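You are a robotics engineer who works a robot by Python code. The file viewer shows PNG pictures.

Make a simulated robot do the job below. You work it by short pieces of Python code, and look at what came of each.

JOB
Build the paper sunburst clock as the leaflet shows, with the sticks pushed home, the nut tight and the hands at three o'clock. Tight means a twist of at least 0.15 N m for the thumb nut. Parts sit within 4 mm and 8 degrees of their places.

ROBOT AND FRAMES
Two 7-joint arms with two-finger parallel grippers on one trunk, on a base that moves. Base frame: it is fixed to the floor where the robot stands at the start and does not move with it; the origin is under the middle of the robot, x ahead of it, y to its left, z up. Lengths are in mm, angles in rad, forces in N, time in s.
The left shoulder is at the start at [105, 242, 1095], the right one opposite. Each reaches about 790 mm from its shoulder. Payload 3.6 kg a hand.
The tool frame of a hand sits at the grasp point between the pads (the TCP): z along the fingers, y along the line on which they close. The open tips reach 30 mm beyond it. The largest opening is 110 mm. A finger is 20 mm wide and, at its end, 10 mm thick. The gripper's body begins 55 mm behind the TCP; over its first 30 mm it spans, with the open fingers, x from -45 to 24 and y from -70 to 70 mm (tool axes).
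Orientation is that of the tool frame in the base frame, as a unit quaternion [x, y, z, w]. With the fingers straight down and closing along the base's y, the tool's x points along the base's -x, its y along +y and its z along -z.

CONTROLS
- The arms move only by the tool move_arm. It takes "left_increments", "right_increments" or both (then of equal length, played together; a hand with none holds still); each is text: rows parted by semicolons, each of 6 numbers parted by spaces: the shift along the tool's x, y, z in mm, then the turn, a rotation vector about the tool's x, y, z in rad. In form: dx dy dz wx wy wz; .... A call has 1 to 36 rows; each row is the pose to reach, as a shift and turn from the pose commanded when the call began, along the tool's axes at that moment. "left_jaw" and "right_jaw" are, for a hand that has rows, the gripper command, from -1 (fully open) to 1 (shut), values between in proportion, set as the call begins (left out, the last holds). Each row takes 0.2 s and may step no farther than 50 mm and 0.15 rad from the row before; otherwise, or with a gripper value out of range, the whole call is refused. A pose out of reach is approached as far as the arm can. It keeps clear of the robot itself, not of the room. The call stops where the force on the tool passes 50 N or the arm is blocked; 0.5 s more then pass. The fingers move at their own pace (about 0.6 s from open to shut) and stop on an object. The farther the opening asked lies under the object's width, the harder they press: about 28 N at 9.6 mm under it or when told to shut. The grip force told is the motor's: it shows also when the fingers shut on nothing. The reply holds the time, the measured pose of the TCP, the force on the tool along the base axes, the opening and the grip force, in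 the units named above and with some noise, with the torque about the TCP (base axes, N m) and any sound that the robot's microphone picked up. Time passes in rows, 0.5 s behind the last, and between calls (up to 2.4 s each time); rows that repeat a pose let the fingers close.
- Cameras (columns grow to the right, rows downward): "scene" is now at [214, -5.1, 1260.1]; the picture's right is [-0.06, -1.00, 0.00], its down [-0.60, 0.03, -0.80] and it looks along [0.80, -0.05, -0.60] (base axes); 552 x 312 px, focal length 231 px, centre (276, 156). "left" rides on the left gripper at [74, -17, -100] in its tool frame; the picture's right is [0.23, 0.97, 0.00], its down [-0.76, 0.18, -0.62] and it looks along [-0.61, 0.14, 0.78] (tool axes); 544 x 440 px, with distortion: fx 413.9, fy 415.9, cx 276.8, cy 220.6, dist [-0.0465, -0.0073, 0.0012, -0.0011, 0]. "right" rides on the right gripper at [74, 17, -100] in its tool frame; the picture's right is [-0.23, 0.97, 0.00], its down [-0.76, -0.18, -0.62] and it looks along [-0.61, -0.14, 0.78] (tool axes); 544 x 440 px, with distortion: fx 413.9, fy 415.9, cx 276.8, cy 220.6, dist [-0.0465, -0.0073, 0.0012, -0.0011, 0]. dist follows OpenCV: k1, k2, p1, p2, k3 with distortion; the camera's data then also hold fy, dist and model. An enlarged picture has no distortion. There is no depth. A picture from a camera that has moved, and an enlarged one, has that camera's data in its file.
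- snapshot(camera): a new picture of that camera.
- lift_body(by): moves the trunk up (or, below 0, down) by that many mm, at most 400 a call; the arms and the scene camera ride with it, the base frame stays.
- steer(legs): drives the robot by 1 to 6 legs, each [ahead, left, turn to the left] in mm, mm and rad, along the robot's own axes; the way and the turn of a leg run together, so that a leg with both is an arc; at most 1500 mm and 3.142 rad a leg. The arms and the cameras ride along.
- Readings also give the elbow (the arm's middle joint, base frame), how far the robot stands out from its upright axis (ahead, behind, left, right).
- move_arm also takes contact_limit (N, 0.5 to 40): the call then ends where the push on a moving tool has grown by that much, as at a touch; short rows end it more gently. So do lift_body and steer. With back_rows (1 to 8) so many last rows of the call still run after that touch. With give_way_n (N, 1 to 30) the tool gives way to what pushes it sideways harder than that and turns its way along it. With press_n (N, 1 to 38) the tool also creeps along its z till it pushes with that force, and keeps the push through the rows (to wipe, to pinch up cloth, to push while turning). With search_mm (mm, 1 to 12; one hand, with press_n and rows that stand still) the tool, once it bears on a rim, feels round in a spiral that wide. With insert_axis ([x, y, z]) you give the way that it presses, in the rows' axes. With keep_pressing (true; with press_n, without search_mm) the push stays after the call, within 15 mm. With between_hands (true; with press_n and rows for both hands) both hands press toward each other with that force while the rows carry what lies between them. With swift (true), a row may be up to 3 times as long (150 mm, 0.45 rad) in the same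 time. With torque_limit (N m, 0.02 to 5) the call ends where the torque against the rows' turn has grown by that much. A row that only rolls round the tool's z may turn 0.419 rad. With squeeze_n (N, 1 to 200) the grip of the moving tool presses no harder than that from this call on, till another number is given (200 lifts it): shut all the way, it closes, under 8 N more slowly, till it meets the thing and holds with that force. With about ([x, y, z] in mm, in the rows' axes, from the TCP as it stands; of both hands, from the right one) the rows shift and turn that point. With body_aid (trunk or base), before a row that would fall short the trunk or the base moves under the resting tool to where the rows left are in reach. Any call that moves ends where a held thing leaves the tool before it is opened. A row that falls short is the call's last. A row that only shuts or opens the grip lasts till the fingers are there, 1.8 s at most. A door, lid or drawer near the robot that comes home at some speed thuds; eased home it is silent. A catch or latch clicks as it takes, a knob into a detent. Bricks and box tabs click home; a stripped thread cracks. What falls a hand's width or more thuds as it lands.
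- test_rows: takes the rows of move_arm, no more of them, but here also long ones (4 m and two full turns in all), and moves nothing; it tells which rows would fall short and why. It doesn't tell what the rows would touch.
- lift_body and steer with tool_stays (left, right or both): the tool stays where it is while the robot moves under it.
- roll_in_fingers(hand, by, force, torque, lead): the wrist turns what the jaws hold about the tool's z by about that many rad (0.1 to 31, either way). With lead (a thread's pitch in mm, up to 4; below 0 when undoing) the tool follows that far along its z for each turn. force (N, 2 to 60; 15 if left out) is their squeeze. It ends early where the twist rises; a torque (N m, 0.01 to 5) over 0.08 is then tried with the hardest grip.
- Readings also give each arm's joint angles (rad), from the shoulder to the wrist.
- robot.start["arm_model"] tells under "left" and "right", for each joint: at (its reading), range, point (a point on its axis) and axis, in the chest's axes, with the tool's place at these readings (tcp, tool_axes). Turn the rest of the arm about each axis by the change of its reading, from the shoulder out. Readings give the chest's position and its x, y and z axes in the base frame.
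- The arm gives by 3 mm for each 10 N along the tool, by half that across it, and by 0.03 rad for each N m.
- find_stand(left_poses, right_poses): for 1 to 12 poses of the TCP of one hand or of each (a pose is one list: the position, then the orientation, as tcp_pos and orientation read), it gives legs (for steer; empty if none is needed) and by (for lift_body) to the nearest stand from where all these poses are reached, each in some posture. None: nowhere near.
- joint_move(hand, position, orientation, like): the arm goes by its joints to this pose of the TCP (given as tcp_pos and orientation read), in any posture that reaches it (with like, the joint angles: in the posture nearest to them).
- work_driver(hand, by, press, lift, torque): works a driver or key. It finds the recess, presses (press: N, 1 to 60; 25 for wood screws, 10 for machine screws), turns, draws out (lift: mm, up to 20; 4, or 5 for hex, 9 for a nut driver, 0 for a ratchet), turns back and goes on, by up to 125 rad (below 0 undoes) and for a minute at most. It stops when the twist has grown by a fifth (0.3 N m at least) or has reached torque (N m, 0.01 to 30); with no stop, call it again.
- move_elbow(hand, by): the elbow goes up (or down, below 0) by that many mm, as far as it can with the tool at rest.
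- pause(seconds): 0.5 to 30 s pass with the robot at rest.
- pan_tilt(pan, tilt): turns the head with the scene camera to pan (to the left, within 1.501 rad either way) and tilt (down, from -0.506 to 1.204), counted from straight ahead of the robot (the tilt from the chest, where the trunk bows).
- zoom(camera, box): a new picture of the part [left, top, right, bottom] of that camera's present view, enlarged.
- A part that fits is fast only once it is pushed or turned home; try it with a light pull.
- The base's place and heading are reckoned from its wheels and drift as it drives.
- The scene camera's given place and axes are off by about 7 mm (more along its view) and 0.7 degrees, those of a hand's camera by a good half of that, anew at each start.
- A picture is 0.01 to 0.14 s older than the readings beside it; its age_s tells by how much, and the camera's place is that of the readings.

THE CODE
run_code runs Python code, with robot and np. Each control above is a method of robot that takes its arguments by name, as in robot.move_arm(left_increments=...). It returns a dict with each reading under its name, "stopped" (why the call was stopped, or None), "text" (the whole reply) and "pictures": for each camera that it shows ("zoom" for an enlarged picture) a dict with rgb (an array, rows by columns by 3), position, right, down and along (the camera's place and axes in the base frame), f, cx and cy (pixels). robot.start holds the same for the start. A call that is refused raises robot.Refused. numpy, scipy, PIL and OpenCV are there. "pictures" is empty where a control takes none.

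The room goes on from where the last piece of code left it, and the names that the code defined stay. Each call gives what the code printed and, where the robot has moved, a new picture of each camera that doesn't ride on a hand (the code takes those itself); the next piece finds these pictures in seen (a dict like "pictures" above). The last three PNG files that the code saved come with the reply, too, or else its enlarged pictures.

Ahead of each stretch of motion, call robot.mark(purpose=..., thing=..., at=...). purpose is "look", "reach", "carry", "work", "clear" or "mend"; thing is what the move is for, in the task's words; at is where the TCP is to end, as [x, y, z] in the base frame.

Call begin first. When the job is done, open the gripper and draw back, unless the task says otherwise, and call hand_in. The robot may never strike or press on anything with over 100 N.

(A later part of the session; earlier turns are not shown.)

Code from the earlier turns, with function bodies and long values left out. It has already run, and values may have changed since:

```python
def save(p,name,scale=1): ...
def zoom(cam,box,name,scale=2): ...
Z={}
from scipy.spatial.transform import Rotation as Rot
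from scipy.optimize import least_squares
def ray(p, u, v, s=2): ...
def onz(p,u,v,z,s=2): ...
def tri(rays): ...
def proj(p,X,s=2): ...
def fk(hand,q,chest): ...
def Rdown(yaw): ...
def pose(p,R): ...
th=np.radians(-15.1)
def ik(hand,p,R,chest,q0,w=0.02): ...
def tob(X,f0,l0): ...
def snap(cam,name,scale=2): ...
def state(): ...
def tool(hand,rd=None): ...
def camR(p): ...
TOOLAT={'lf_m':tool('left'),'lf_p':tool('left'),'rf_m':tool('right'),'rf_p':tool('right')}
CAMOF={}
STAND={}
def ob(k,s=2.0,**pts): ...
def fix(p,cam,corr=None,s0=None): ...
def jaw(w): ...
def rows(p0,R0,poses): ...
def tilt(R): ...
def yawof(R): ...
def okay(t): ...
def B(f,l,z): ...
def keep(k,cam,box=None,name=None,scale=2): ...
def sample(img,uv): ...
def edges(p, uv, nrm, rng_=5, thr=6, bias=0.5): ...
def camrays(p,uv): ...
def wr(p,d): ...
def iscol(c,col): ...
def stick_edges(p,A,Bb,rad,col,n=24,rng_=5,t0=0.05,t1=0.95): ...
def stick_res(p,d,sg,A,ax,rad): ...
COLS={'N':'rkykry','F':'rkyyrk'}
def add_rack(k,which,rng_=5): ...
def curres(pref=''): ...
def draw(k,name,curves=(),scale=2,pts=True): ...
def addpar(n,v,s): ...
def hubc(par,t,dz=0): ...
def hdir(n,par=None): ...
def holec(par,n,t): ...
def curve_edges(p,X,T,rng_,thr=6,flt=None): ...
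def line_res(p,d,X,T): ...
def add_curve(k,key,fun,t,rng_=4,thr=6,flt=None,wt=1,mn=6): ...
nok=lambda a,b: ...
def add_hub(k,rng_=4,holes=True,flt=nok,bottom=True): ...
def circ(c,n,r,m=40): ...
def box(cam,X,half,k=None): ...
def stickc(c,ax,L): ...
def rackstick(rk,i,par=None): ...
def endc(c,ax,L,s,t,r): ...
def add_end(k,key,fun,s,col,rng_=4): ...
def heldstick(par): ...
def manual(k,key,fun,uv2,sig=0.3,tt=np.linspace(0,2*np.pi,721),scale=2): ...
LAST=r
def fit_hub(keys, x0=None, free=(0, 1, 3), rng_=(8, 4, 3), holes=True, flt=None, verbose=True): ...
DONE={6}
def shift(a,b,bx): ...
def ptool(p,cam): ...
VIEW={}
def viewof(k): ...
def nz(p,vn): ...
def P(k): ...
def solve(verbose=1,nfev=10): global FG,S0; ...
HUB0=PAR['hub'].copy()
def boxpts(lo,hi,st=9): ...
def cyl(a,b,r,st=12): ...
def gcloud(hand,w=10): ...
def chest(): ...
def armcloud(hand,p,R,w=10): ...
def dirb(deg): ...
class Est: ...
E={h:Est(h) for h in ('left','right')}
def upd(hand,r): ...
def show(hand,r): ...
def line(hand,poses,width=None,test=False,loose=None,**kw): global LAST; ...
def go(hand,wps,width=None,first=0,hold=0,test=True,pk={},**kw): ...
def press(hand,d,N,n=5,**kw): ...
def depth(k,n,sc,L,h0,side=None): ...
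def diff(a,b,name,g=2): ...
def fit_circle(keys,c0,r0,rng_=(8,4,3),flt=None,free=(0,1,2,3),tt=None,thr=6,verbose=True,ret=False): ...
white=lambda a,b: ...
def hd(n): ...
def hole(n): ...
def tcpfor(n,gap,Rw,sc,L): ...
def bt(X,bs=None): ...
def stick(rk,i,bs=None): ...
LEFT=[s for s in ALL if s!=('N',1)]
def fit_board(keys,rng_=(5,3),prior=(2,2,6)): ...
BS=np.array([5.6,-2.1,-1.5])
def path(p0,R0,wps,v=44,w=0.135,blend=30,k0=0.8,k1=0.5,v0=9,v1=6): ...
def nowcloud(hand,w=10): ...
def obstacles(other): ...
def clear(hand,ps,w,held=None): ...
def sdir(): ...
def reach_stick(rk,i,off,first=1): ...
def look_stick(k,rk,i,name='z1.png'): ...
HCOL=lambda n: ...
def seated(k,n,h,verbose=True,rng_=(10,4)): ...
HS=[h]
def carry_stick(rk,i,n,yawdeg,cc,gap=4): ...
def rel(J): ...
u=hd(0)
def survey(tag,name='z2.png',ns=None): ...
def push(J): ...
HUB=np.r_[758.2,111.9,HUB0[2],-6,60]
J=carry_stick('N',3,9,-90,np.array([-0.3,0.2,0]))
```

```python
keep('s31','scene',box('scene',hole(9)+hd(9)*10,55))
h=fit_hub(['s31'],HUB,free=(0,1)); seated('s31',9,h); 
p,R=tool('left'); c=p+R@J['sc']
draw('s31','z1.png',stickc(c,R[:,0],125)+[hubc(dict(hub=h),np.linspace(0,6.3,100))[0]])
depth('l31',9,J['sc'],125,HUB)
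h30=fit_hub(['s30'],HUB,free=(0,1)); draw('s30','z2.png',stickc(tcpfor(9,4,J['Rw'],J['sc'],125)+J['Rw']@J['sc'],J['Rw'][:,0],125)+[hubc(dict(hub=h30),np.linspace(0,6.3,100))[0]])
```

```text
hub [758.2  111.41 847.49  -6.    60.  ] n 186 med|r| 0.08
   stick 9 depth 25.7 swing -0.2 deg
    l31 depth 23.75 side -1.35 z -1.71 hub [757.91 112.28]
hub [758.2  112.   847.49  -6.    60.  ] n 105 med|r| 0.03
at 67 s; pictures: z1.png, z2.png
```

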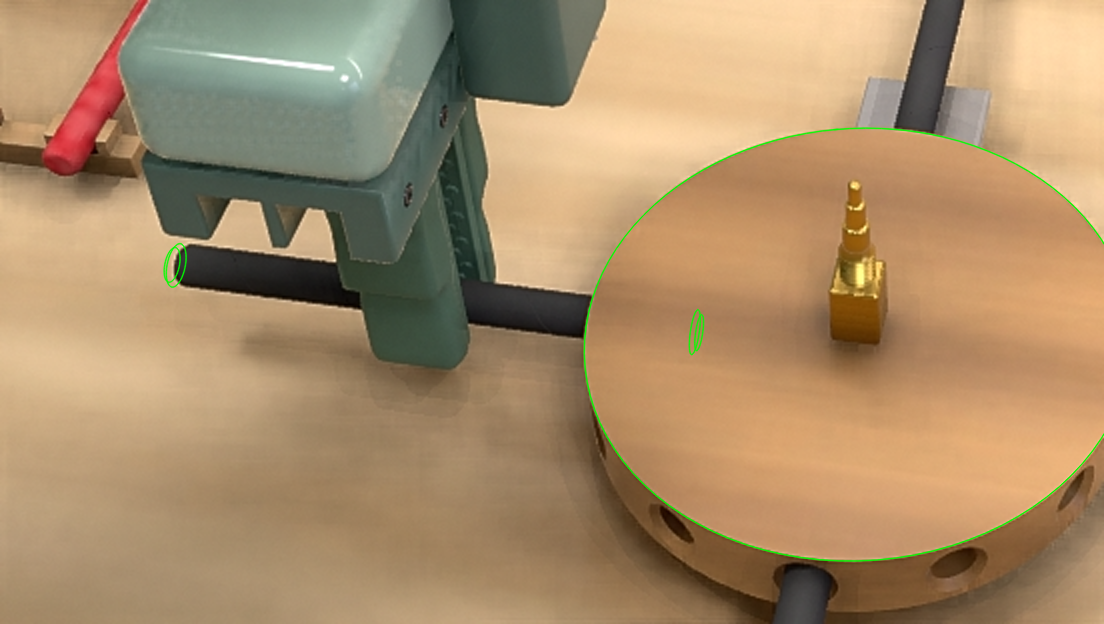

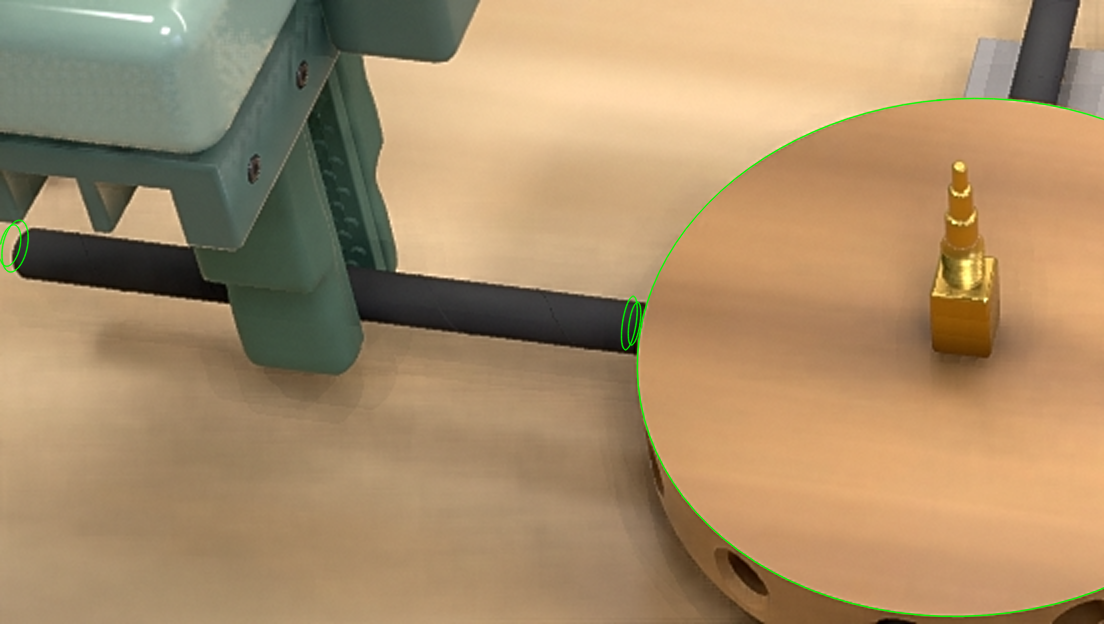

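```python
def axial(k,rk,i,verbose=True):
    # shift of the rack along the sticks as this hand picture sees it, from the ends in view
    p=P(k); x=np.zeros(1); n=0
    for rg in (12,5):
        it=[]
        for j in range(6):
            if (rk,j) not in LEFT: continue
            c,a,L=stick(rk,j); col=COLS[rk][j]
            for s in (1,-1):
                cs=c+a*x[0]; Ee=cs+s*a*L/2; v=Ee-p['position']; v/=np.linalg.norm(v); t=np.linspace(0,2*np.pi,72,endpoint=False); X,T=endc(cs,a,L,s,t,3.8); o=s*a-v*(v@(s*a)); q=(X-Ee)@o; t=t[q>0.85*q.max()]
                e,ok=curve_edges(p,*endc(cs,a,L,s,t,3.8),rg,6,lambda A,Bq:iscol(A,col)^iscol(Bq,col))
                if ok.sum()>6: it.append(lambda x,d=camrays(p,e[ok]),t=t[ok],s=s,c=c,a=a,L=L:line_res(p,d,*endc(c+a*x[0],a,L,s,t,3.8)))
        if not it: return 0.,0
        x=least_squares(lambda x:np.concatenate([f(x) for f in it]),x,loss='cauchy',f_scale=0.3).x; n=len(it)
    return x[0],n
for k,rk in (('l22','F'),('l23','F'),('l29','N')):
    LEFT+= [(rk,1 if rk=='F' else 3)]; print(k,axial(k,rk,0),TOOLAT[k][0]); LEFT.pop()
reach_stick('F',5,-14)
cc=look_stick('l32','F',5,'z1.png'); keep('l32f','left'); print(axial('l32f','F',5),axial('l32','F',5))
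survey('s32',ns=[9,6,0]);
```

```text
l22 (np.float64(-0.8595569708180151), 3) [919.1 320.4 848.3]
l23 (np.float64(-0.03834994165789505), 1) [899.  323.5 848.5]
l29 (np.float64(0.17676884831405226), 1) [756.  429.7 847.7]
rows 18 clear [182. 222.  55.]
left t 71.7 p [923.5 448.4 846.3] est [923.63 449.28 846.86] yaw -15.36 tilt [0.13 0.02] F [-0.8, -0.2, -0.4]  T [0.02, -0.05, 0.02] w 20.9 g 0.0
   stick in tool [-14.57   1.33  21.58] shift [-0.61  0.14] n 51
(np.float64(-0.7681014145512666), 1) (np.float64(-0.6616057484753922), 2)
hub [758.29 111.52 847.49  -6.53  60.  ] n 211 med|r| 0.07
   stick 9 depth 27.3 swing 1.0 deg
   stick 6 depth 24.8 swing 1.1 deg
   stick 0 depth 29.7 swing -0.7 deg
at 72 s; pictures: scene, z1.png, z2.png
```

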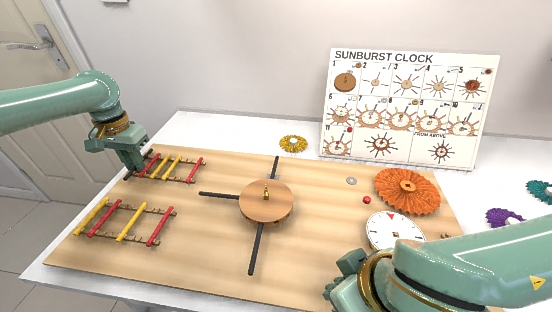

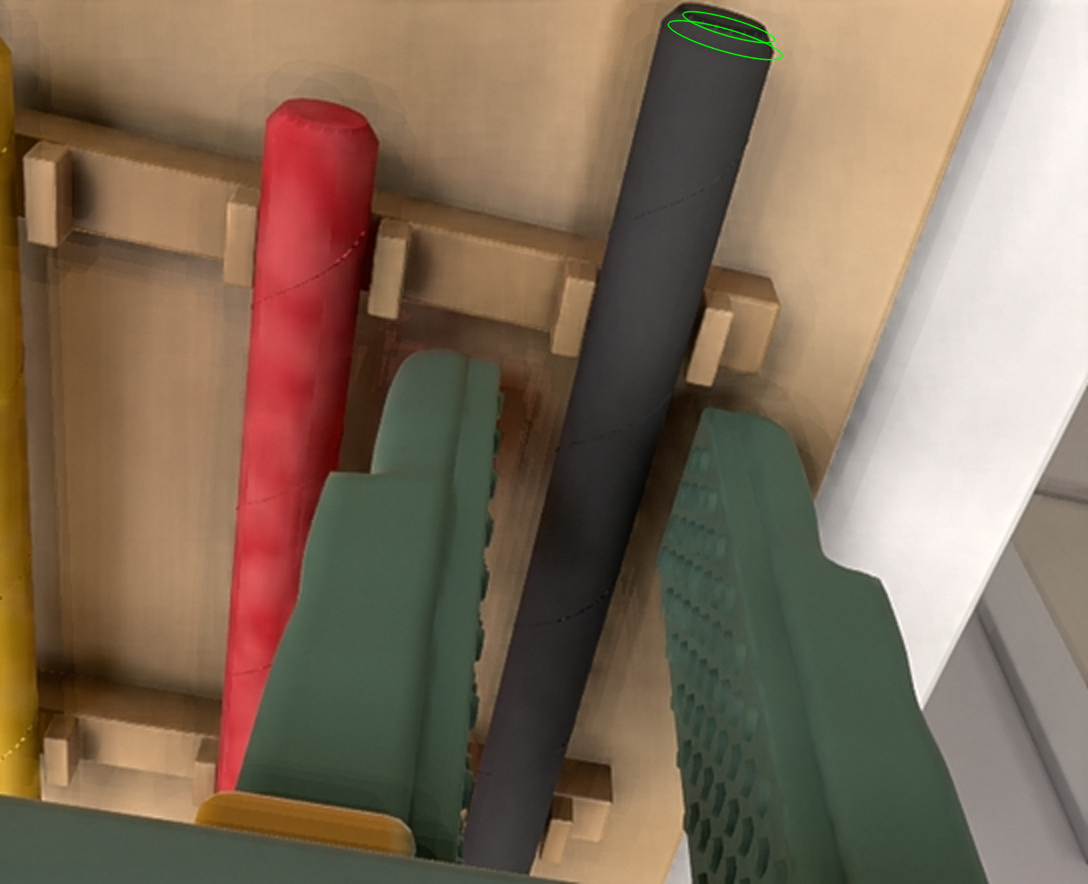

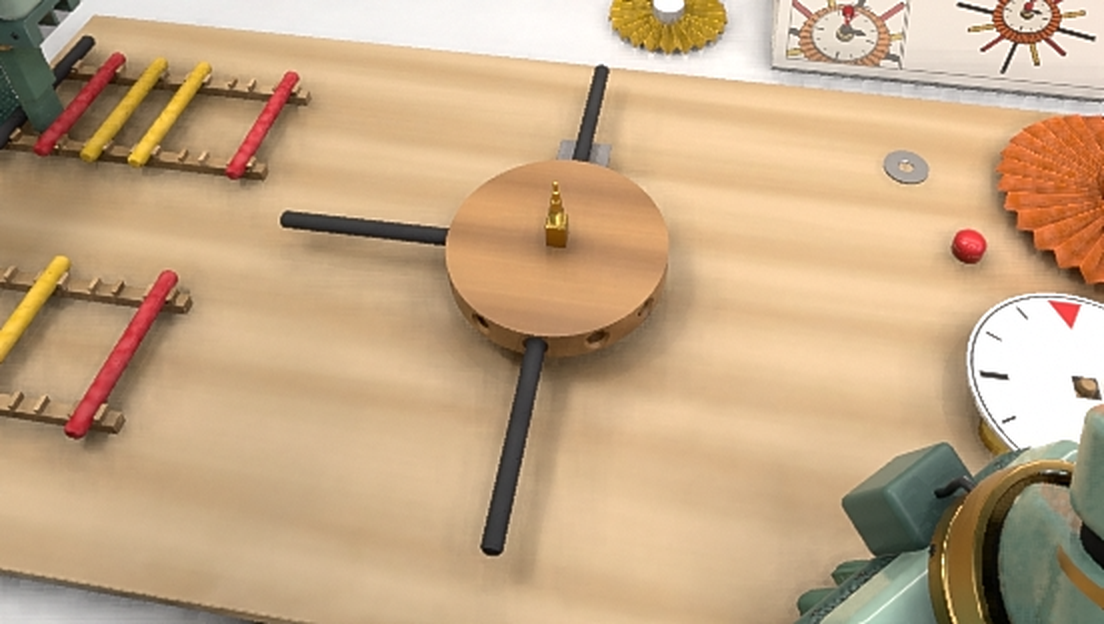

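```python
def keep(k,cam,box=None,name=None,scale=2):
    p=(robot.zoom(camera=cam,box=box)['pictures']['zoom'] if box is not None else robot.snapshot(camera=cam)['pictures'][cam])
    Z[k]=p; CAMOF[k]=cam; STAND[k]=1; VIEW[k]=k
    if cam!='scene': TOOLAT[k]=ptool(p,cam)
    if name: save(p,name,scale)
    return p
def inhand(k,rk,i,name=None):
    cc=look_stick(k,rk,i,name); s,n=axial(k,rk,i); cc[0]-=s; print('   corrected',cc,n); return cc
cc=inhand('l32','F',5)
J=carry_stick('F',5,3,-90,cc,gap=5)
keep('s33','scene',box('scene',hole(3)+hd(3)*10,46),'z1.png')
push(J)
keep('l34','left',[100,0,440,275],'z2.png'); depth('l34',3,J['sc'],125,HUB);
```

```text
stick in tool [-15.51   0.58  21.73] shift [-0.61  0.14] n 51
   corrected [-14.84   0.58  21.73] 2
rows 20 clear [ 36. 132.  21.]
left t 76.4 p [727.3   3.3 863.1] est [726.78   3.7  862.77] yaw -105.57 tilt [-0.16  0.13] F [0.5, -0.1, -0.3]  T [0.03, 0.0, -0.01] w 8.6 g 27.7
left t 78.3 p [738.8  33.6 862.7] est [737.41  35.2  861.32] yaw -105.53 tilt [0.02 0.02] F [-1.5, -2.5, -0.5]  T [-0.04, 0.01, 0.01] w 8.6 g 28.5
   tip: depth 27.6 side 0.9 up 1.3 | F along 2.8 side -0.8 up -0.5 | right [1.1, -1.6, 32.0]
left t 79.2 p [739.2  35.  863.2] est [737.92  36.16 861.67] yaw -105.53 tilt [0.   0.04] F [-2.6, -7.3, -0.1] [-2.07, -5.43, 0.83] T [-0.11, 0.02, 0.03] w 8.6 g 27.9
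   tip: depth 28.0 side 1.1 up 1.6 | F along 7.7 side -0.6 up -0.1 | right [2.8, -0.3, 32.8]
    l34 depth 26.53 side 0.35 z 1.04 hub [758.24 113.08]
at 79 s; pictures: scene, z1.png, z2.png
```

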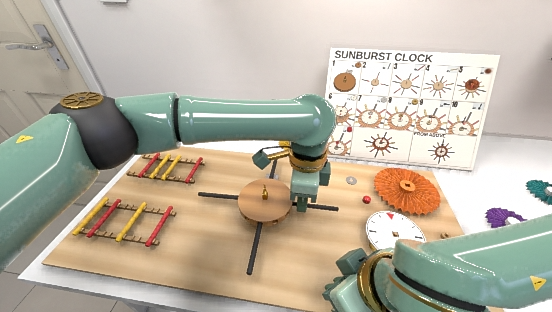

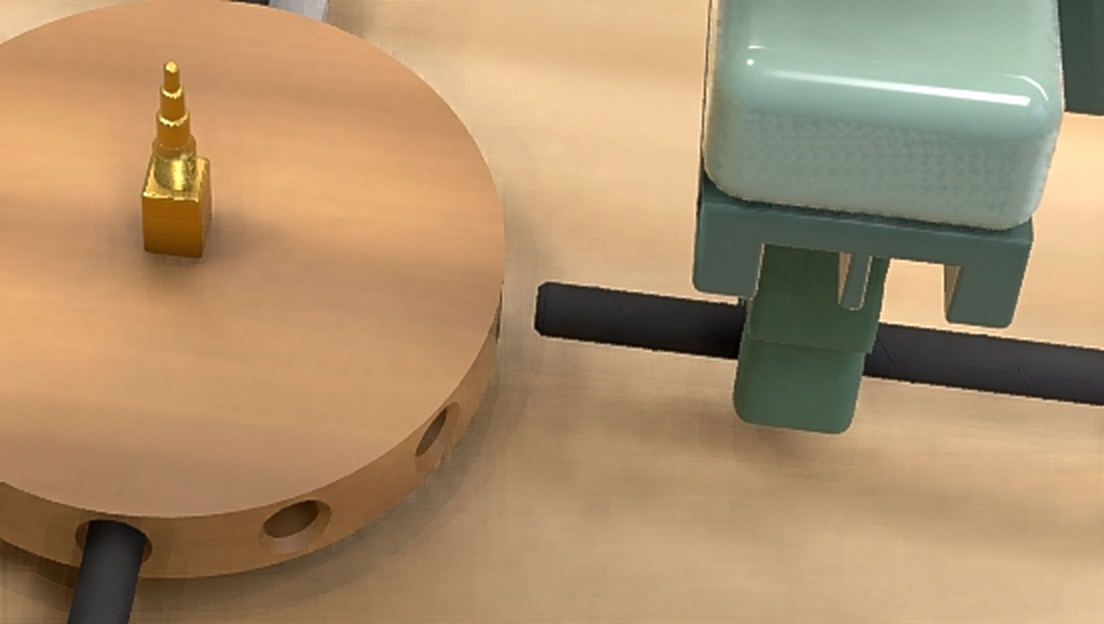

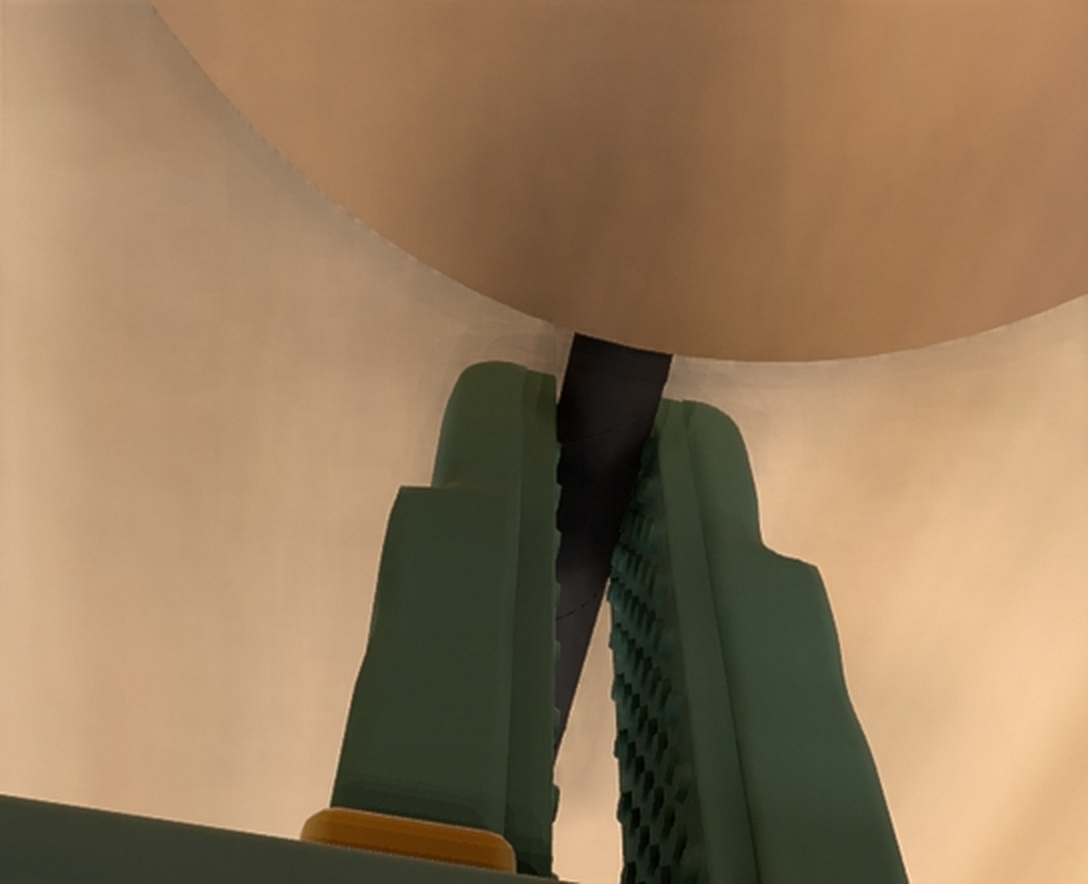

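```python
def push(J):
    u=hd(J['n']); f=lambda g:(tcpfor(J['n'],g,J['Rw'],J['sc'],J['L']),J['Rw'])
    robot.mark(purpose='work',thing=J['name'],at=f(-27)[0].tolist())
    r=line('left',[f(g) for g in (1,-3.5,-8.4,-13.3,-18.2,-23,-26.7,-29)],contact_limit=20)
    d,F=rel(J)
    if d<23 or r['stopped']: raise RuntimeError('stick did not go in as planned')
    if F<4.0: press('left',-u,9,n=4); d,F=rel(J)
    DONE.add(J['n'])
cnt=[35]
def cycle(rk,i,n,yaw):
    cnt[0]+=1; t=str(cnt[0])
    reach_stick(rk,i,0)
    keep('l'+t,'left',[100,0,440,275]); cc=inhand('l'+t,rk,i)
    assert abs(cc[1])<3 and abs(cc[0])<5
    keep('s'+t,'scene',[210,170,324,234]); h=fit_hub(['s'+t],HUB); HS.append(h)
    assert np.linalg.norm(h[:2]-HUB[:2])<2 and abs(h[3]-HUB[3])<25
    HUB[[0,1,3]]=0.7*HUB[[0,1,3]]+0.3*h[[0,1,3]]
    J=carry_stick(rk,i,n,yaw,cc,gap=5)
    assert 7.5<LAST['left_grip_width']<10.5
    push(J)
    keep('l'+t+'b','left',[100,0,440,275]); depth('l'+t+'b',n,J['sc'],J['L'],HUB); return J
J=cycle('F',0,1,-30)
save(Z['l36b'],'z1.png',1)
```

```text
rows 19 clear [ 65. 133.  23.]
left t 84.5 p [895.6 294.3 848.4] est [895.56 293.92 847.81] yaw -15.44 tilt [ 0.14 -0.12] F [0.1, 0.2, 1.2]  T [0.0, 0.0, -0.01] w 20.7 g 0.1
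   stick in tool [-0.91 -3.36 22.51] shift [-0.81  0.05] n 53
   corrected [ 0.81 -3.36 22.51] 1
Traceback (most recent call last):
  File "code60", line 23, in <module>
    J=cycle('F',0,1,-30)
  File "code60", line 15, in cycle
    assert abs(cc[1])<3 and abs(cc[0])<5
           ^^^^^^^^^^^^^^^^^^^^^^^^^^^^^
AssertionError
at 84 s; pictures: scene, 235_zoom.png, 236_zoom.png
```

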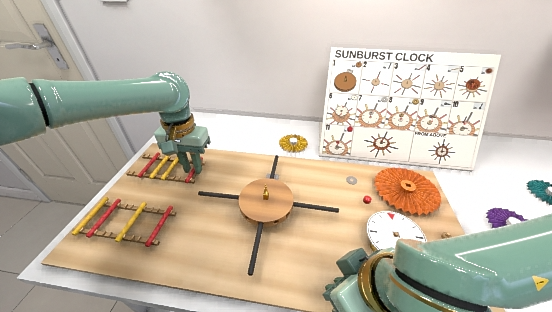

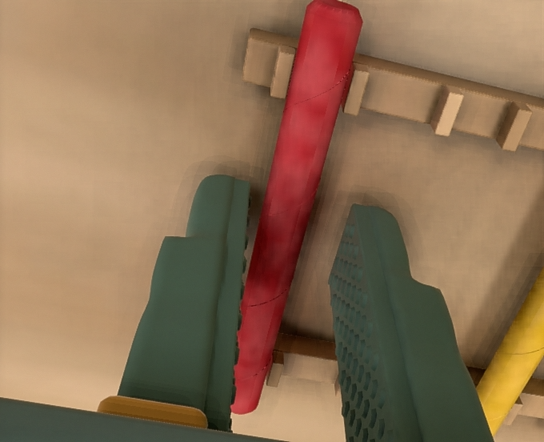

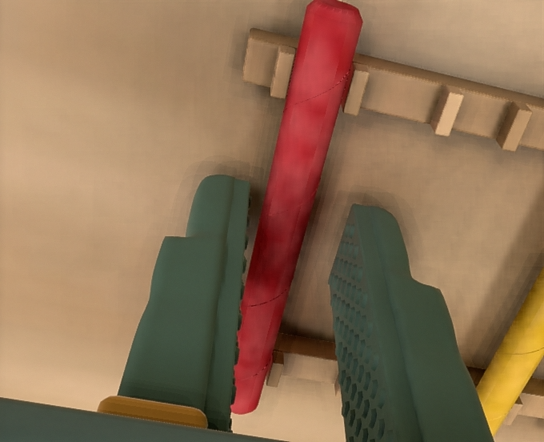

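```python
def meas(s,p,R,F=None,T=None):
    V=np.eye(3)*0.45; q=4.
    if F is not None and np.linalg.norm(F)>2.0:
        F=np.array(F); p=p-F*0.32; V=V+np.outer(F,F)*0.15**2+np.eye(3)*(0.08*np.linalg.norm(F))**2; q+=0.3*np.linalg.norm(F)**2
    K=s.P@np.linalg.inv(s.P+V); s.p=s.p+K@(p-s.p); s.P=(np.eye(3)-K)@s.P
    k=s.Q/(s.Q+q); s.R=Rot.from_rotvec(k*Rot.from_matrix(R@s.R.T).as_rotvec()).as_matrix()@s.R; s.Q*=1-k
Est.meas=meas
def finish(rk,i,n,yaw,cc,t):
    e=E['left']; c,a,L=stick(rk,i)
    e.meas(np.r_[(c-e.R@cc)[:2],e.p[2]],e.R)
    if abs(cc[1])>1.8:
        line('left',[(e.p+e.R@np.array([0,cc[1],0]),e.R)]); cc=cc*[1,0,1]
    keep('s'+t,'scene',[210,170,324,234]); h=fit_hub(['s'+t],HUB); HS.append(h)
    assert np.linalg.norm(h[:2]-HUB[:2])<2 and abs(h[3]-HUB[3])<25
    HUB[[0,1,3]]=0.7*HUB[[0,1,3]]+0.3*h[[0,1,3]]
    J=carry_stick(rk,i,n,yaw,cc,gap=5)
    assert 7.5<LAST['left_grip_width']<10.5
    push(J)
    keep('l'+t+'b','left',[100,0,440,275]); depth('l'+t+'b',n,J['sc'],J['L'],HUB); return J
def cycle(rk,i,n,yaw):
    cnt[0]+=1; t=str(cnt[0])
    reach_stick(rk,i,0)
    keep('l'+t,'left',[100,0,440,275]); cc=inhand('l'+t,rk,i)
    assert abs(cc[1])<4.5 and abs(cc[0])<5
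    return finish(rk,i,n,yaw,cc,t)
BS[:2]+=np.array([-0.2,-0.5])
E['left'].P+=np.eye(3)*1.0
J=finish('F',0,1,-30,np.array([0.5,-3.2,22.5]),'36')
save(Z['l36b'],'z1.png',1)
```

```text
left t 85.1 p [895.3 290.8 848. ] est [895.21 291.37 847.92] yaw -15.43 tilt [ 0.17 -0.15] F [-0.7, -0.3, -0.2]  T [0.0, -0.01, -0.02] w 20.7 g 0.1
hub [758.63 111.61 847.49   3.63  60.  ] n 204 med|r| 0.07
rows 13 clear [158.  72.  58.]
left t 88.9 p [838.6  31.5 862. ] est [838.34  31.72 861.69] yaw -45.20 tilt [-0.    0.15] F [-0.7, -0.2, 0.0]  T [0.04, -0.01, -0.02] w 8.6 g 28.2
left t 90.8 p [815.3  55.  862.1] est [814.24  55.46 861.77] yaw -45.26 tilt [-0.01  0.04] F [1.9, -0.8, -0.6]  T [-0.07, -0.07, -0.09] w 8.6 g 28.1
   tip: depth 27.4 side 0.4 up -0.0 | F along 1.9 side 0.8 up -0.6 | right [0.2, -2.4, 32.5]
left t 91.8 p [816.2  54.7 862.6] est [813.09  56.67 861.76] yaw -45.25 tilt [-0.02  0.03] F [6.5, -5.1, 1.4] [5.58, -2.93, 0.58] T [-0.1, -0.15, -0.09] w 8.6 g 28.2
   tip: depth 27.5 side 0.3 up 0.2 | F along 8.2 side 1.0 up 1.4 | right [-0.1, -0.8, 33.1]
    l36b depth 26.81 side -0.25 z -0.12 hub [757.42 113.34]
at 92 s; pictures: scene, z1.png
```

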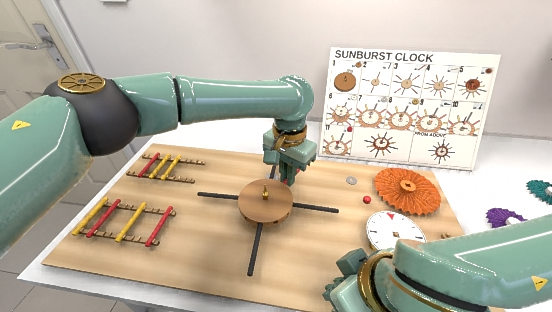

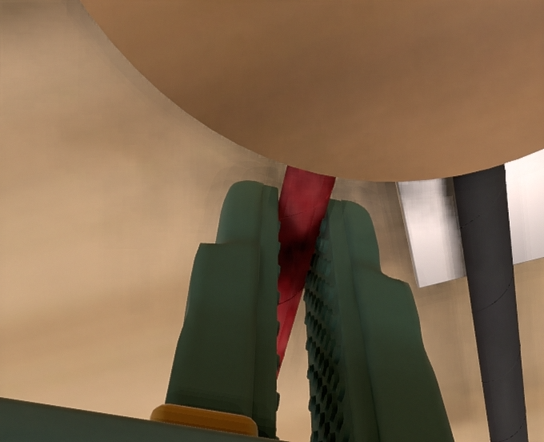

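```python
def cycle(rk,i,n,yaw):
    cnt[0]+=1; t=str(cnt[0])
    reach_stick(rk,i,0)
    keep('l'+t,'left',[100,0,440,275]); cc=inhand('l'+t,rk,i); cc[0]-=1.0
    assert abs(cc[1])<4.5 and abs(cc[0])<5
    return finish(rk,i,n,yaw,cc,t)
J=cycle('F',4,10,60)
J=cycle('N',4,7,-30)
save(Z['l37b'],'z1.png',1); save(Z['l38b'],'z2.png',1)
```

```text
rows 15 clear [146. 116.  49.]
left t 96.3 p [928.6 413.8 848. ] est [929.25 414.68 847.81] yaw -15.58 tilt [-0.    0.07] F [-1.2, 0.3, 0.4]  T [0.0, -0.01, 0.02] w 21.0 g 0.1
   stick in tool [ 0.16 -0.49 22.92] shift [-0.36  0.08] n 56
   corrected [ 0.31 -0.49 22.92] 1
hub [758.44 112.24 847.49  -4.14  60.  ] n 202 med|r| 0.07
rows 15 clear [208. 190.  62.]
left t 100.0 p [838.  191.5 861.5] est [838.21 191.4  861.93] yaw 44.79 tilt [ 0.05 -0.16] F [0.3, 0.1, -0.4]  T [-0.03, -0.01, 0.01] w 8.9 g 27.9
left t 101.8 p [814.4 167.5 863.3] est [813.67 166.62 861.76] yaw 44.71 tilt [ 0.02 -0.05] F [3.4, 3.8, 2.4]  T [0.05, 0.0, -0.04] w 8.9 g 28.4
   tip: depth 27.3 side -0.1 up 1.1 | F along 5.1 side 0.3 up 2.4 | right [0.7, -4.2, 32.9]
    l37b depth 26.70 side -0.12 z 0.73 hub [758.31 111.87]
rows 14 clear [176. 179.  53.]
left t 105.6 p [765.  459.4 847. ] est [764.73 459.47 847.34] yaw -15.36 tilt [0.09 0.1 ] F [0.1, -0.5, 0.7]  T [-0.01, 0.02, -0.01] w 20.9 g 0.1
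   stick in tool [-1.43  1.84 22.49] shift [ 0.03 -0.16] n 54
   corrected [-1.07  1.84 22.49] 2
left t 106.0 p [764.9 460.4 847.8] est [764.76 460.81 847.48] yaw -15.33 tilt [0.08 0.09] F [-0.6, -0.4, 0.0]  T [0.02, 0.01, 0.02] w 20.9 g 0.0
hub [758.22 111.64 847.49  -5.33  60.  ] n 198 med|r| 0.07
rows 13 clear [100. 308.  65.]
left t 109.2 p [678.7 192.5 860.9] est [678.44 192.73 860.93] yaw -45.37 tilt [-0.11  0.15] F [1.0, -0.5, 0.4]  T [0.0, 0.03, 0.02] w 8.8 g 27.4
left t 111.2 p [701.5 170.7 861.2] est [701.8  169.72 861.36] yaw -45.29 tilt [ 0.01 -0.02] F [-2.6, 2.3, -1.5]  T [0.04, 0.06, -0.02] w 8.8 g 27.5
   tip: depth 26.9 side -1.6 up -0.2 | F along 3.5 side 0.2 up -1.5 | right [1.3, -1.5, 31.4]
left t 112.2 p [701.6 170.5 861.3] est [702.65 169.04 861.26] yaw -45.29 tilt [ 0.02 -0.01] F [-6.0, 6.3, 0.8] [-4.83, 5.9, 0.4] T [0.16, 0.12, 0.02] w 8.8 g 27.8
   tip: depth 27.0 side -1.5 up -0.2 | F along 8.7 side -0.2 up 0.8 | right [1.3, -4.3, 32.2]
    l38b depth 27.49 side -0.20 z -0.56 hub [758.17 113.8 ]
at 112 s; pictures: scene, z1.png, z2.png
```

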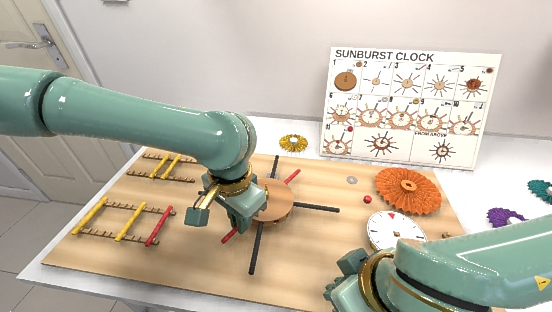

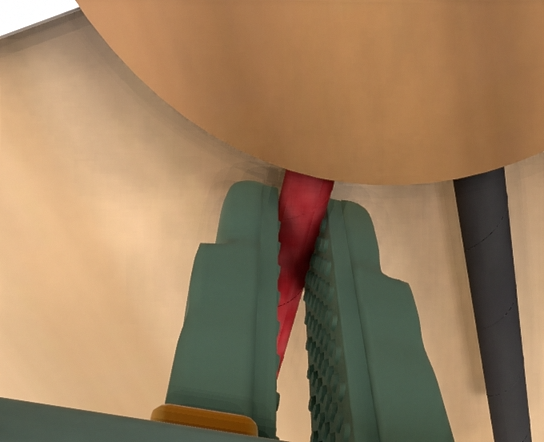

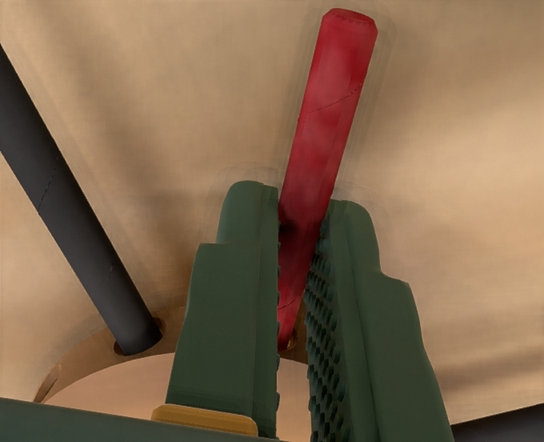

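```python
def push(J):
    u=hd(J['n']); f=lambda g:(tcpfor(J['n'],g,J['Rw'],J['sc'],J['L']),J['Rw'])
    robot.mark(purpose='work',thing=J['name'],at=f(-27)[0].tolist())
    r=line('left',[f(g) for g in (1,-3.8,-8.7,-13.6,-18.5,-23.4,-27.3,-30)],contact_limit=20)
    d,F=rel(J)
    if d<23 or r['stopped']: raise RuntimeError('stick did not go in as planned')
    if F<3.5: press('left',-u,9,n=4); d,F=rel(J)
    DONE.add(J['n'])
J=cycle('N',0,4,-120)
save(Z['l39b'],'z1.png',1)
```

```text
rows 11 clear [101. 274.  42.]
left t 115.8 p [732.5 336.9 847.7] est [731.95 336.94 847.81] yaw -15.35 tilt [-0.09 -0.15] F [0.4, -0.1, 0.2]  T [0.01, -0.04, 0.02] w 20.6 g 0.1
   stick in tool [ 0.43 -0.58 23.21] shift [ 0.15 -0.08] n 58
   corrected [ 0.86 -0.58 23.21] 1
hub [758.75 111.39 847.49  -3.11  60.  ] n 189 med|r| 0.07
rows 23 clear [ 23. 194.  54.]
left t 121.1 p [680.4  30.9 861.4] est [678.89  31.9  861.55] yaw -135.30 tilt [-0.12  0.05] F [-0.1, -0.3, 0.0]  T [0.03, 0.0, -0.02] w 8.8 g 28.1
left t 123.0 p [701.9  56.8 863. ] est [702.79  57.65 862.11] yaw -135.37 tilt [0.03 0.01] F [-1.3, -3.5, -1.2]  T [-0.12, 0.06, -0.1] w 8.8 g 28.1
   tip: depth 28.6 side -1.2 up 1.0 | F along 3.4 side 1.6 up -1.2 | right [-0.2, 0.3, 31.8]
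left t 124.0 p [702.   56.1 863.2] est [703.26  58.35 862.17] yaw -135.38 tilt [0.02 0.02] F [-4.3, -8.2, 1.3] [-3.57, -6.62, 0.63] T [-0.21, 0.1, -0.07] w 8.8 g 27.9
   tip: depth 28.0 side -0.7 up 1.0 | F along 8.8 side 2.8 up 1.3 | right [0.9, -0.1, 32.4]
    l39b depth 26.43 side -0.52 z 0.60 hub [759.14 113.22]
at 124 s; pictures: scene, z1.png
```

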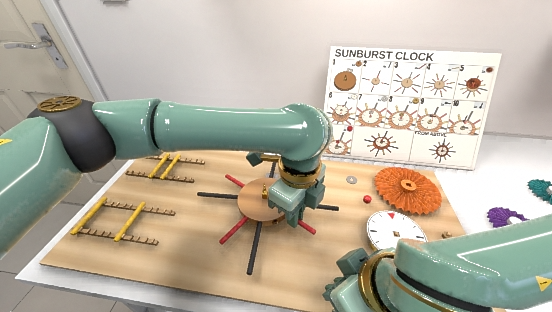

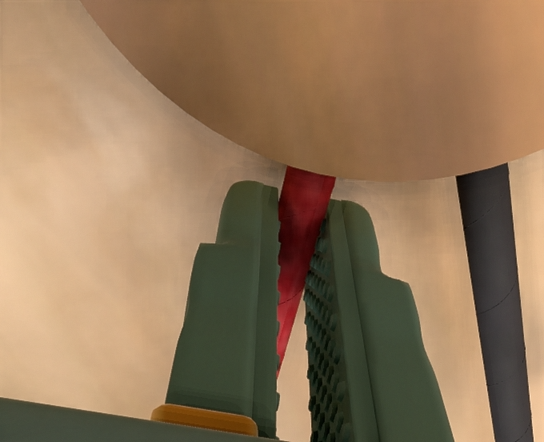

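```python
def reach_stick(rk,i,off,first=1,flip=False):
    c,a,L=stick(rk,i); g=np.r_[(c+a*off)[:2],847.8]; Rg=Rdown(sdir()-np.pi*flip); e=E['left']
    d=g[:2]-e.p[:2]; t=np.clip((HUB[:2]-e.p[:2])@d/(d@d),0,1); near=np.linalg.norm(e.p[:2]+t*d-HUB[:2])<60
    wps=[(np.r_[e.p[:2],952 if near else 912],e.R),(np.r_[g[:2],938 if near else 910],Rg),(g,Rg)]
    ps=[(e.p,e.R)]*first+path(e.p,e.R,wps,blend=(35,35)); cl=clear('left',ps,21); print('rows',len(ps),'clear',cl); assert cl.min()>12
    robot.mark(purpose='reach',thing={'k':'black','r':'red','y':'yellow'}[COLS[rk][i]]+' stick',at=g.tolist())
    return line('left',ps,width=21,test=True)
def inhand(k,rk,i,name=None):
    cc=look_stick(k,rk,i,name); s,n=axial(k,rk,i); cc[0]+=s*np.sign(TOOLAT[k][1][:,0]@stick(rk,i)[1]); print('   corrected',cc,n); return cc
def cycle(rk,i,n,yaw,flip=False):
    cnt[0]+=1; t=str(cnt[0])
    reach_stick(rk,i,0,flip=flip)
    keep('l'+t,'left',[100,0,440,275]); cc=inhand('l'+t,rk,i); cc[0]-=1.0
    assert abs(cc[1])<4.5 and abs(cc[0])<5
    return finish(rk,i,n,yaw,cc,t)
J=cycle('N',2,5,-150,True)
save(Z['l40'],'z1.png',1); save(Z['l40b'],'z2.png',1)
```

```text
rows 16 clear [ 63. 182.  41.]
left t 128.6 p [749.9 399.2 847.8] est [748.98 400.24 847.45] yaw 164.74 tilt [ 0.22 -0.09] F [-0.8, -0.1, -0.2]  T [-0.01, 0.0, 0.0] w 20.7 g 0.0
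   stick in tool [ 1.67  1.32 22.03] shift [ 2.21 -0.19] n 46
   corrected [ 2.62  1.32 22.03] 1
hub [758.89 111.73 847.49  -7.33  60.  ] n 188 med|r| 0.08
rows 15 clear [ 24. 247.  58.]
left t 132.0 p [649.1  81.8 862.5] est [648.67  82.31 862.  ] yaw -165.45 tilt [-0.13  0.07] F [0.2, -0.5, -0.2]  T [0.0, -0.01, 0.01] w 0.0 g 22.0
Traceback (most recent call last):
  File "code64", line 17, in <module>
    J=cycle('N',2,5,-150,True)
  File "code64", line 16, in cycle
    return finish(rk,i,n,yaw,cc,t)
  File "code61", line 18, in finish
    assert 7.5<LAST['left_grip_width']<10.5
           ^^^^^^^^^^^^^^^^^^^^^^^^^^^^^^^^
AssertionError
at 132 s; pictures: scene, 304_zoom.png, 305_zoom.png, 306_zoom.png
```

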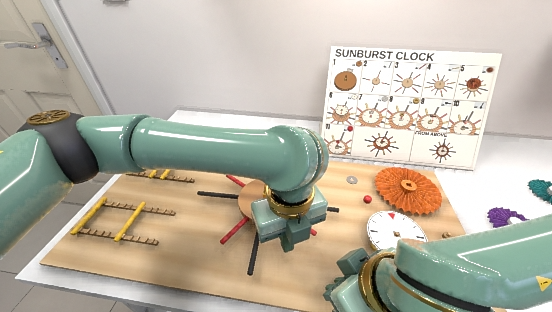

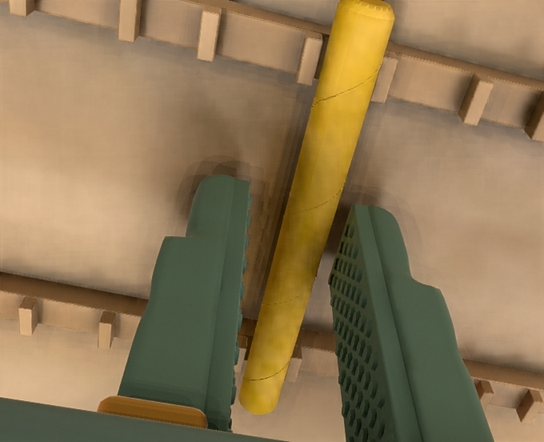

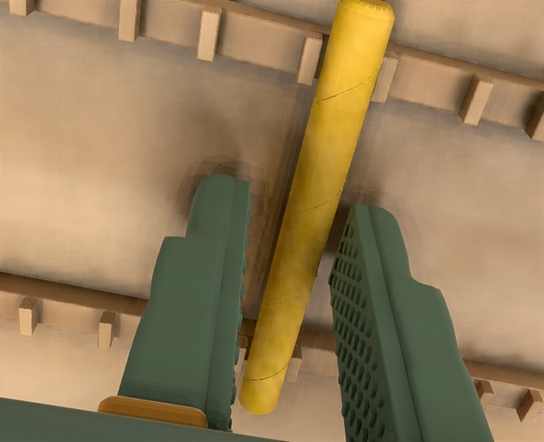

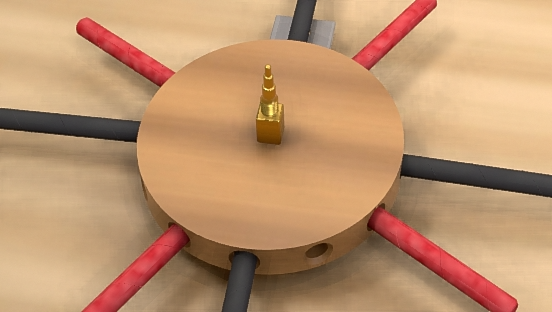

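```python
LEFT.append(('N',2))
keep('s41','scene',[40,170,200,260]); x=fit_board(['s41'])
draw('s41','z1.png',[c for rk,i in LEFT for c in stickc(*stick(rk,i))])
print(LAST['text'])
```

```text
board [ 5.1  -2.25 -3.21] n 213 med 0.12
time_s: 132.0
left_tcp_pos: [649.1, 81.8, 862.5]
left_orientation: [0.992, 0.126, -0.002, 0.002]
left_force: [0.2, -0.5, -0.2]
left_wrist_torque: [0.0, -0.01, 0.01]
left_grip_width: 0.0
left_grasp_force: 22.0
left_joint angles: [1.707, 0.318, -1.578, 1.887, 2.072, -1.895, -0.449]
left_elbow: [700.6, 368.6, 1060.8]
right_tcp_pos: [565.7, 5.1, 842.7]
right_orientation: [-0.23, 0.953, 0.052, 0.192]
right_force: [-1.3, -1.8, 32.5]
right_still pressing with: 32
right_wrist_torque: [-0.17, -0.14, -0.03]
right_grip_width: 9.5
right_grasp_force: 0.7
right_joint angles: [1.89, 0.6, -1.963, 2.45, -2.578, 1.354, -2.253]
right_elbow: [486.0, -306.4, 1101.0]
left joints allow a turn about the tool's z of: [2.967, -4.363]
trunk travel left (down, up): [-209.0, 554.0]
robot x, y, heading: [218.6, 175.2, -0.263]
stands out: [519.0, 323.0, 363.0, 466.0]
chest position: [303.5, 149.9, 1095.5]
chest axes: [[0.9376, -0.2513, -0.2403], [0.2589, 0.9659, -0.0001], [0.2321, -0.0621, 0.9707]]
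head pan, tilt: [0.15, 0.7]
at 132 s; pictures: z1.png
```

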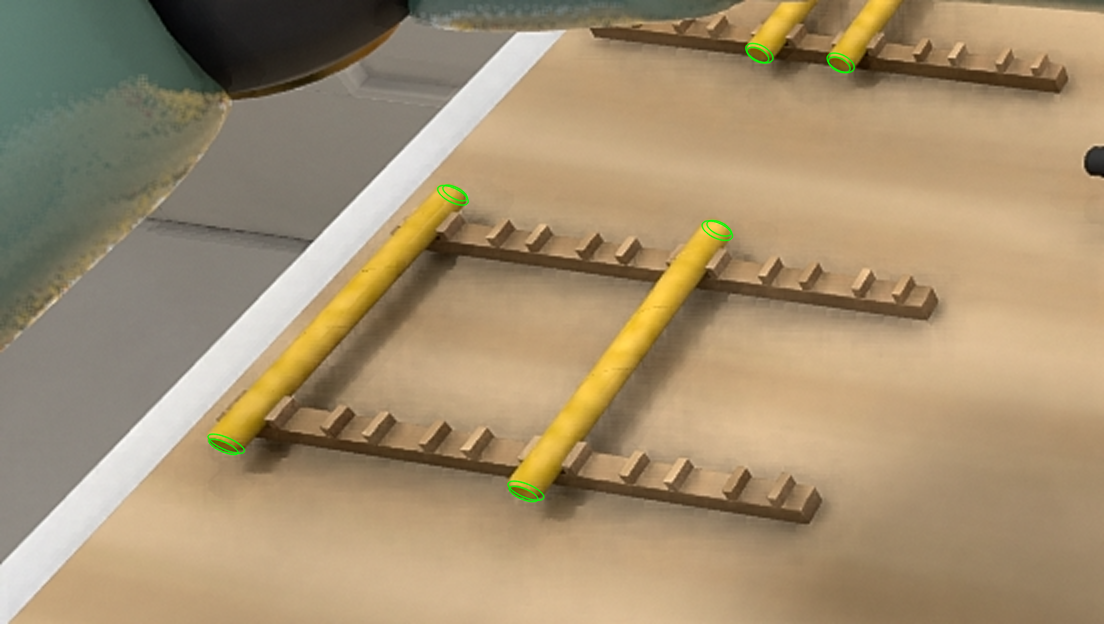

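```python
def shut(hand,width=0,**kw):
    e=E[hand]; return line(hand,[(e.p,e.R)],width=width,**kw)
def carry_stick(rk,i,n,yawdeg,cc,gap=5):
    c,a,L=stick(rk,i); e=E['left']; Rw=Rdown(th+HUB[3]/1000+np.radians(yawdeg)); name={'k':'black','r':'red','y':'yellow'}[COLS[rk][i]]+' stick'
    scn=np.array([cc[0],0,e.p[2]-824.72]); u=hd(n)
    pre=tcpfor(n,gap,Rw,scn,L); far=tcpfor(n,gap+8,Rw,scn,L)
    d=far[:2]-e.p[:2]; t=np.clip((HUB[:2]-e.p[:2])@d/(d@d),0,1); near=np.linalg.norm(e.p[:2]+t*d-HUB[:2])<L/2+35
    def plan(): return path(e.p,e.R,[(np.r_[e.p[:2],940 if near else 915],e.R),(np.r_[far[:2],945 if near else 915],Rw),(far,Rw),(pre,Rw)],blend=(35,30,14))
    ps=plan(); held=cyl(scn-[L/2,0,0],scn+[L/2,0,0],5,5)
    cl=clear('left',ps,10,held); print('rows',len(ps),'clear',cl); assert cl.min()>10
    t=robot.test_rows(left_increments=rows(e.p,e.R,ps)); assert okay(t),t['text']
    shut('left'); assert 7.5<LAST['left_grip_width']<10.5
    robot.mark(purpose='carry',thing=name,at=pre.tolist())
    line('left',plan()); LEFT.remove((rk,i)); return dict(n=n,Rw=Rw,sc=scn,L=L,name=name)
c,a,L=stick('N',2); lat=np.cross([0,0,1.],a); g=np.r_[(c+lat*0.5)[:2],847.8]; Rg=Rdown(sdir()-np.pi); e=E['left']
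ps=path(e.p,e.R,[(np.r_[e.p[:2],925],e.R),(np.r_[g[:2],915],Rg),(g,Rg)],blend=(35,35)); print(clear('left',ps,21))
robot.mark(purpose='mend',thing='yellow stick',at=g.tolist())
line('left',ps,width=21,test=True)
keep('l42','left',[100,0,440,275],'z1.png'); cc=inhand('l42','N',2)
```

```text
[ 35. 246.  75.]
left t 135.2 p [748.6 399.5 847.5] est [748.66 398.97 847.31] yaw 164.44 tilt [-0.   -0.11] F [-0.5, -0.3, 0.2]  T [0.0, -0.03, 0.01] w 21.0 g 0.1
   stick in tool [-0.41 -0.81 21.86] shift [ 0.85 -0.33] n 49
   corrected [ 2.72 -0.81 21.86] 1
at 135 s; pictures: scene, z1.png
```

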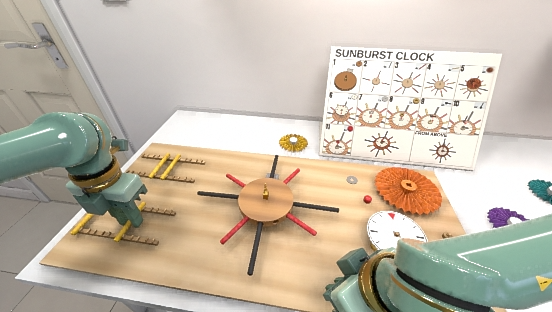

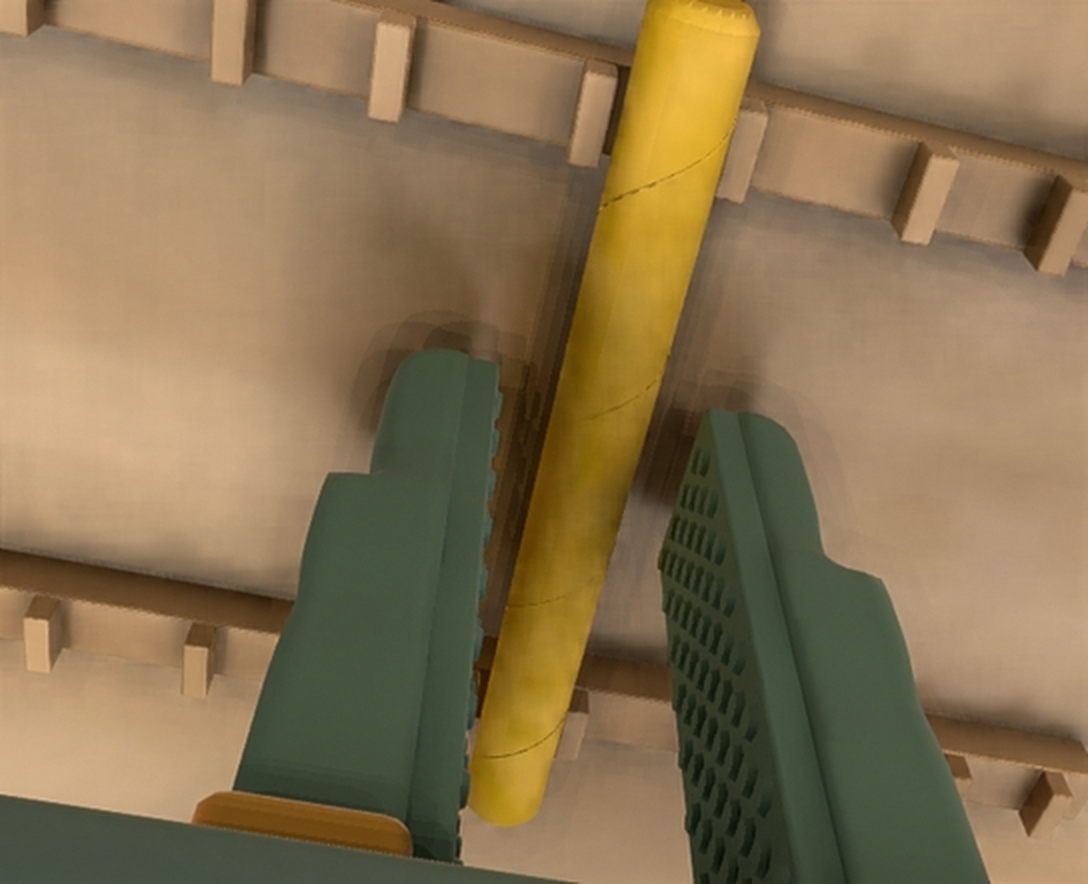

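```python
def finish(rk,i,n,yaw,cc,t):
    e=E['left']
    if abs(cc[1])>2.0: line('left',[(e.p+e.R@np.array([0,cc[1],0]),e.R)])
    keep('s'+t,'scene',[210,170,324,234]); h=fit_hub(['s'+t],HUB); HS.append(h)
    assert np.linalg.norm(h[:2]-HUB[:2])<2 and abs(h[3]-HUB[3])<25
    HUB[[0,1,3]]=0.7*HUB[[0,1,3]]+0.3*h[[0,1,3]]
    J=carry_stick(rk,i,n,yaw,cc,gap=5)
    assert 7.5<LAST['left_grip_width']<10.5
    push(J)
    keep('l'+t+'b','left',[100,0,440,275]); depth('l'+t+'b',n,J['sc'],J['L'],HUB); return J
J=finish('N',2,5,-150,np.array([0.,-0.8,22.5]),'42'); cnt[0]=42
save(Z['l42b'],'z1.png',1)
```

```text
hub [758.84 111.82 847.49  -7.72  60.  ] n 185 med|r| 0.07
rows 14 clear [ 26. 246.  58.]
left t 135.7 p [749.2 399.  847.2] est [748.46 399.11 847.26] yaw 164.40 tilt [-0.01 -0.17] F [-0.4, 0.3, -0.5] [0.12, 0.48, 0.02] T [0.03, -0.02, 0.05] w 8.7 g 28.3
left t 138.9 p [650.6  83.9 861.9] est [649.91  83.54 861.51] yaw -165.42 tilt [-0.07  0.09] F [0.4, -0.2, 0.3]  T [0.0, -0.02, 0.01] w 8.7 g 28.5
left t 140.8 p [680.2  92.  863.1] est [683.66  92.16 861.46] yaw -165.42 tilt [0.01 0.03] F [-11.0, 0.3, 0.6]  T [0.0, 0.22, 0.08] w 8.7 g 27.9
   tip: depth 26.2 side -0.8 up 1.5 | F along 10.6 side -3.1 up 0.6 | right [2.5, -2.3, 31.0]
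    l42b depth 25.03 side 0.68 z 1.74 hub [759.36 113.47]
at 141 s; pictures: scene, z1.png
```

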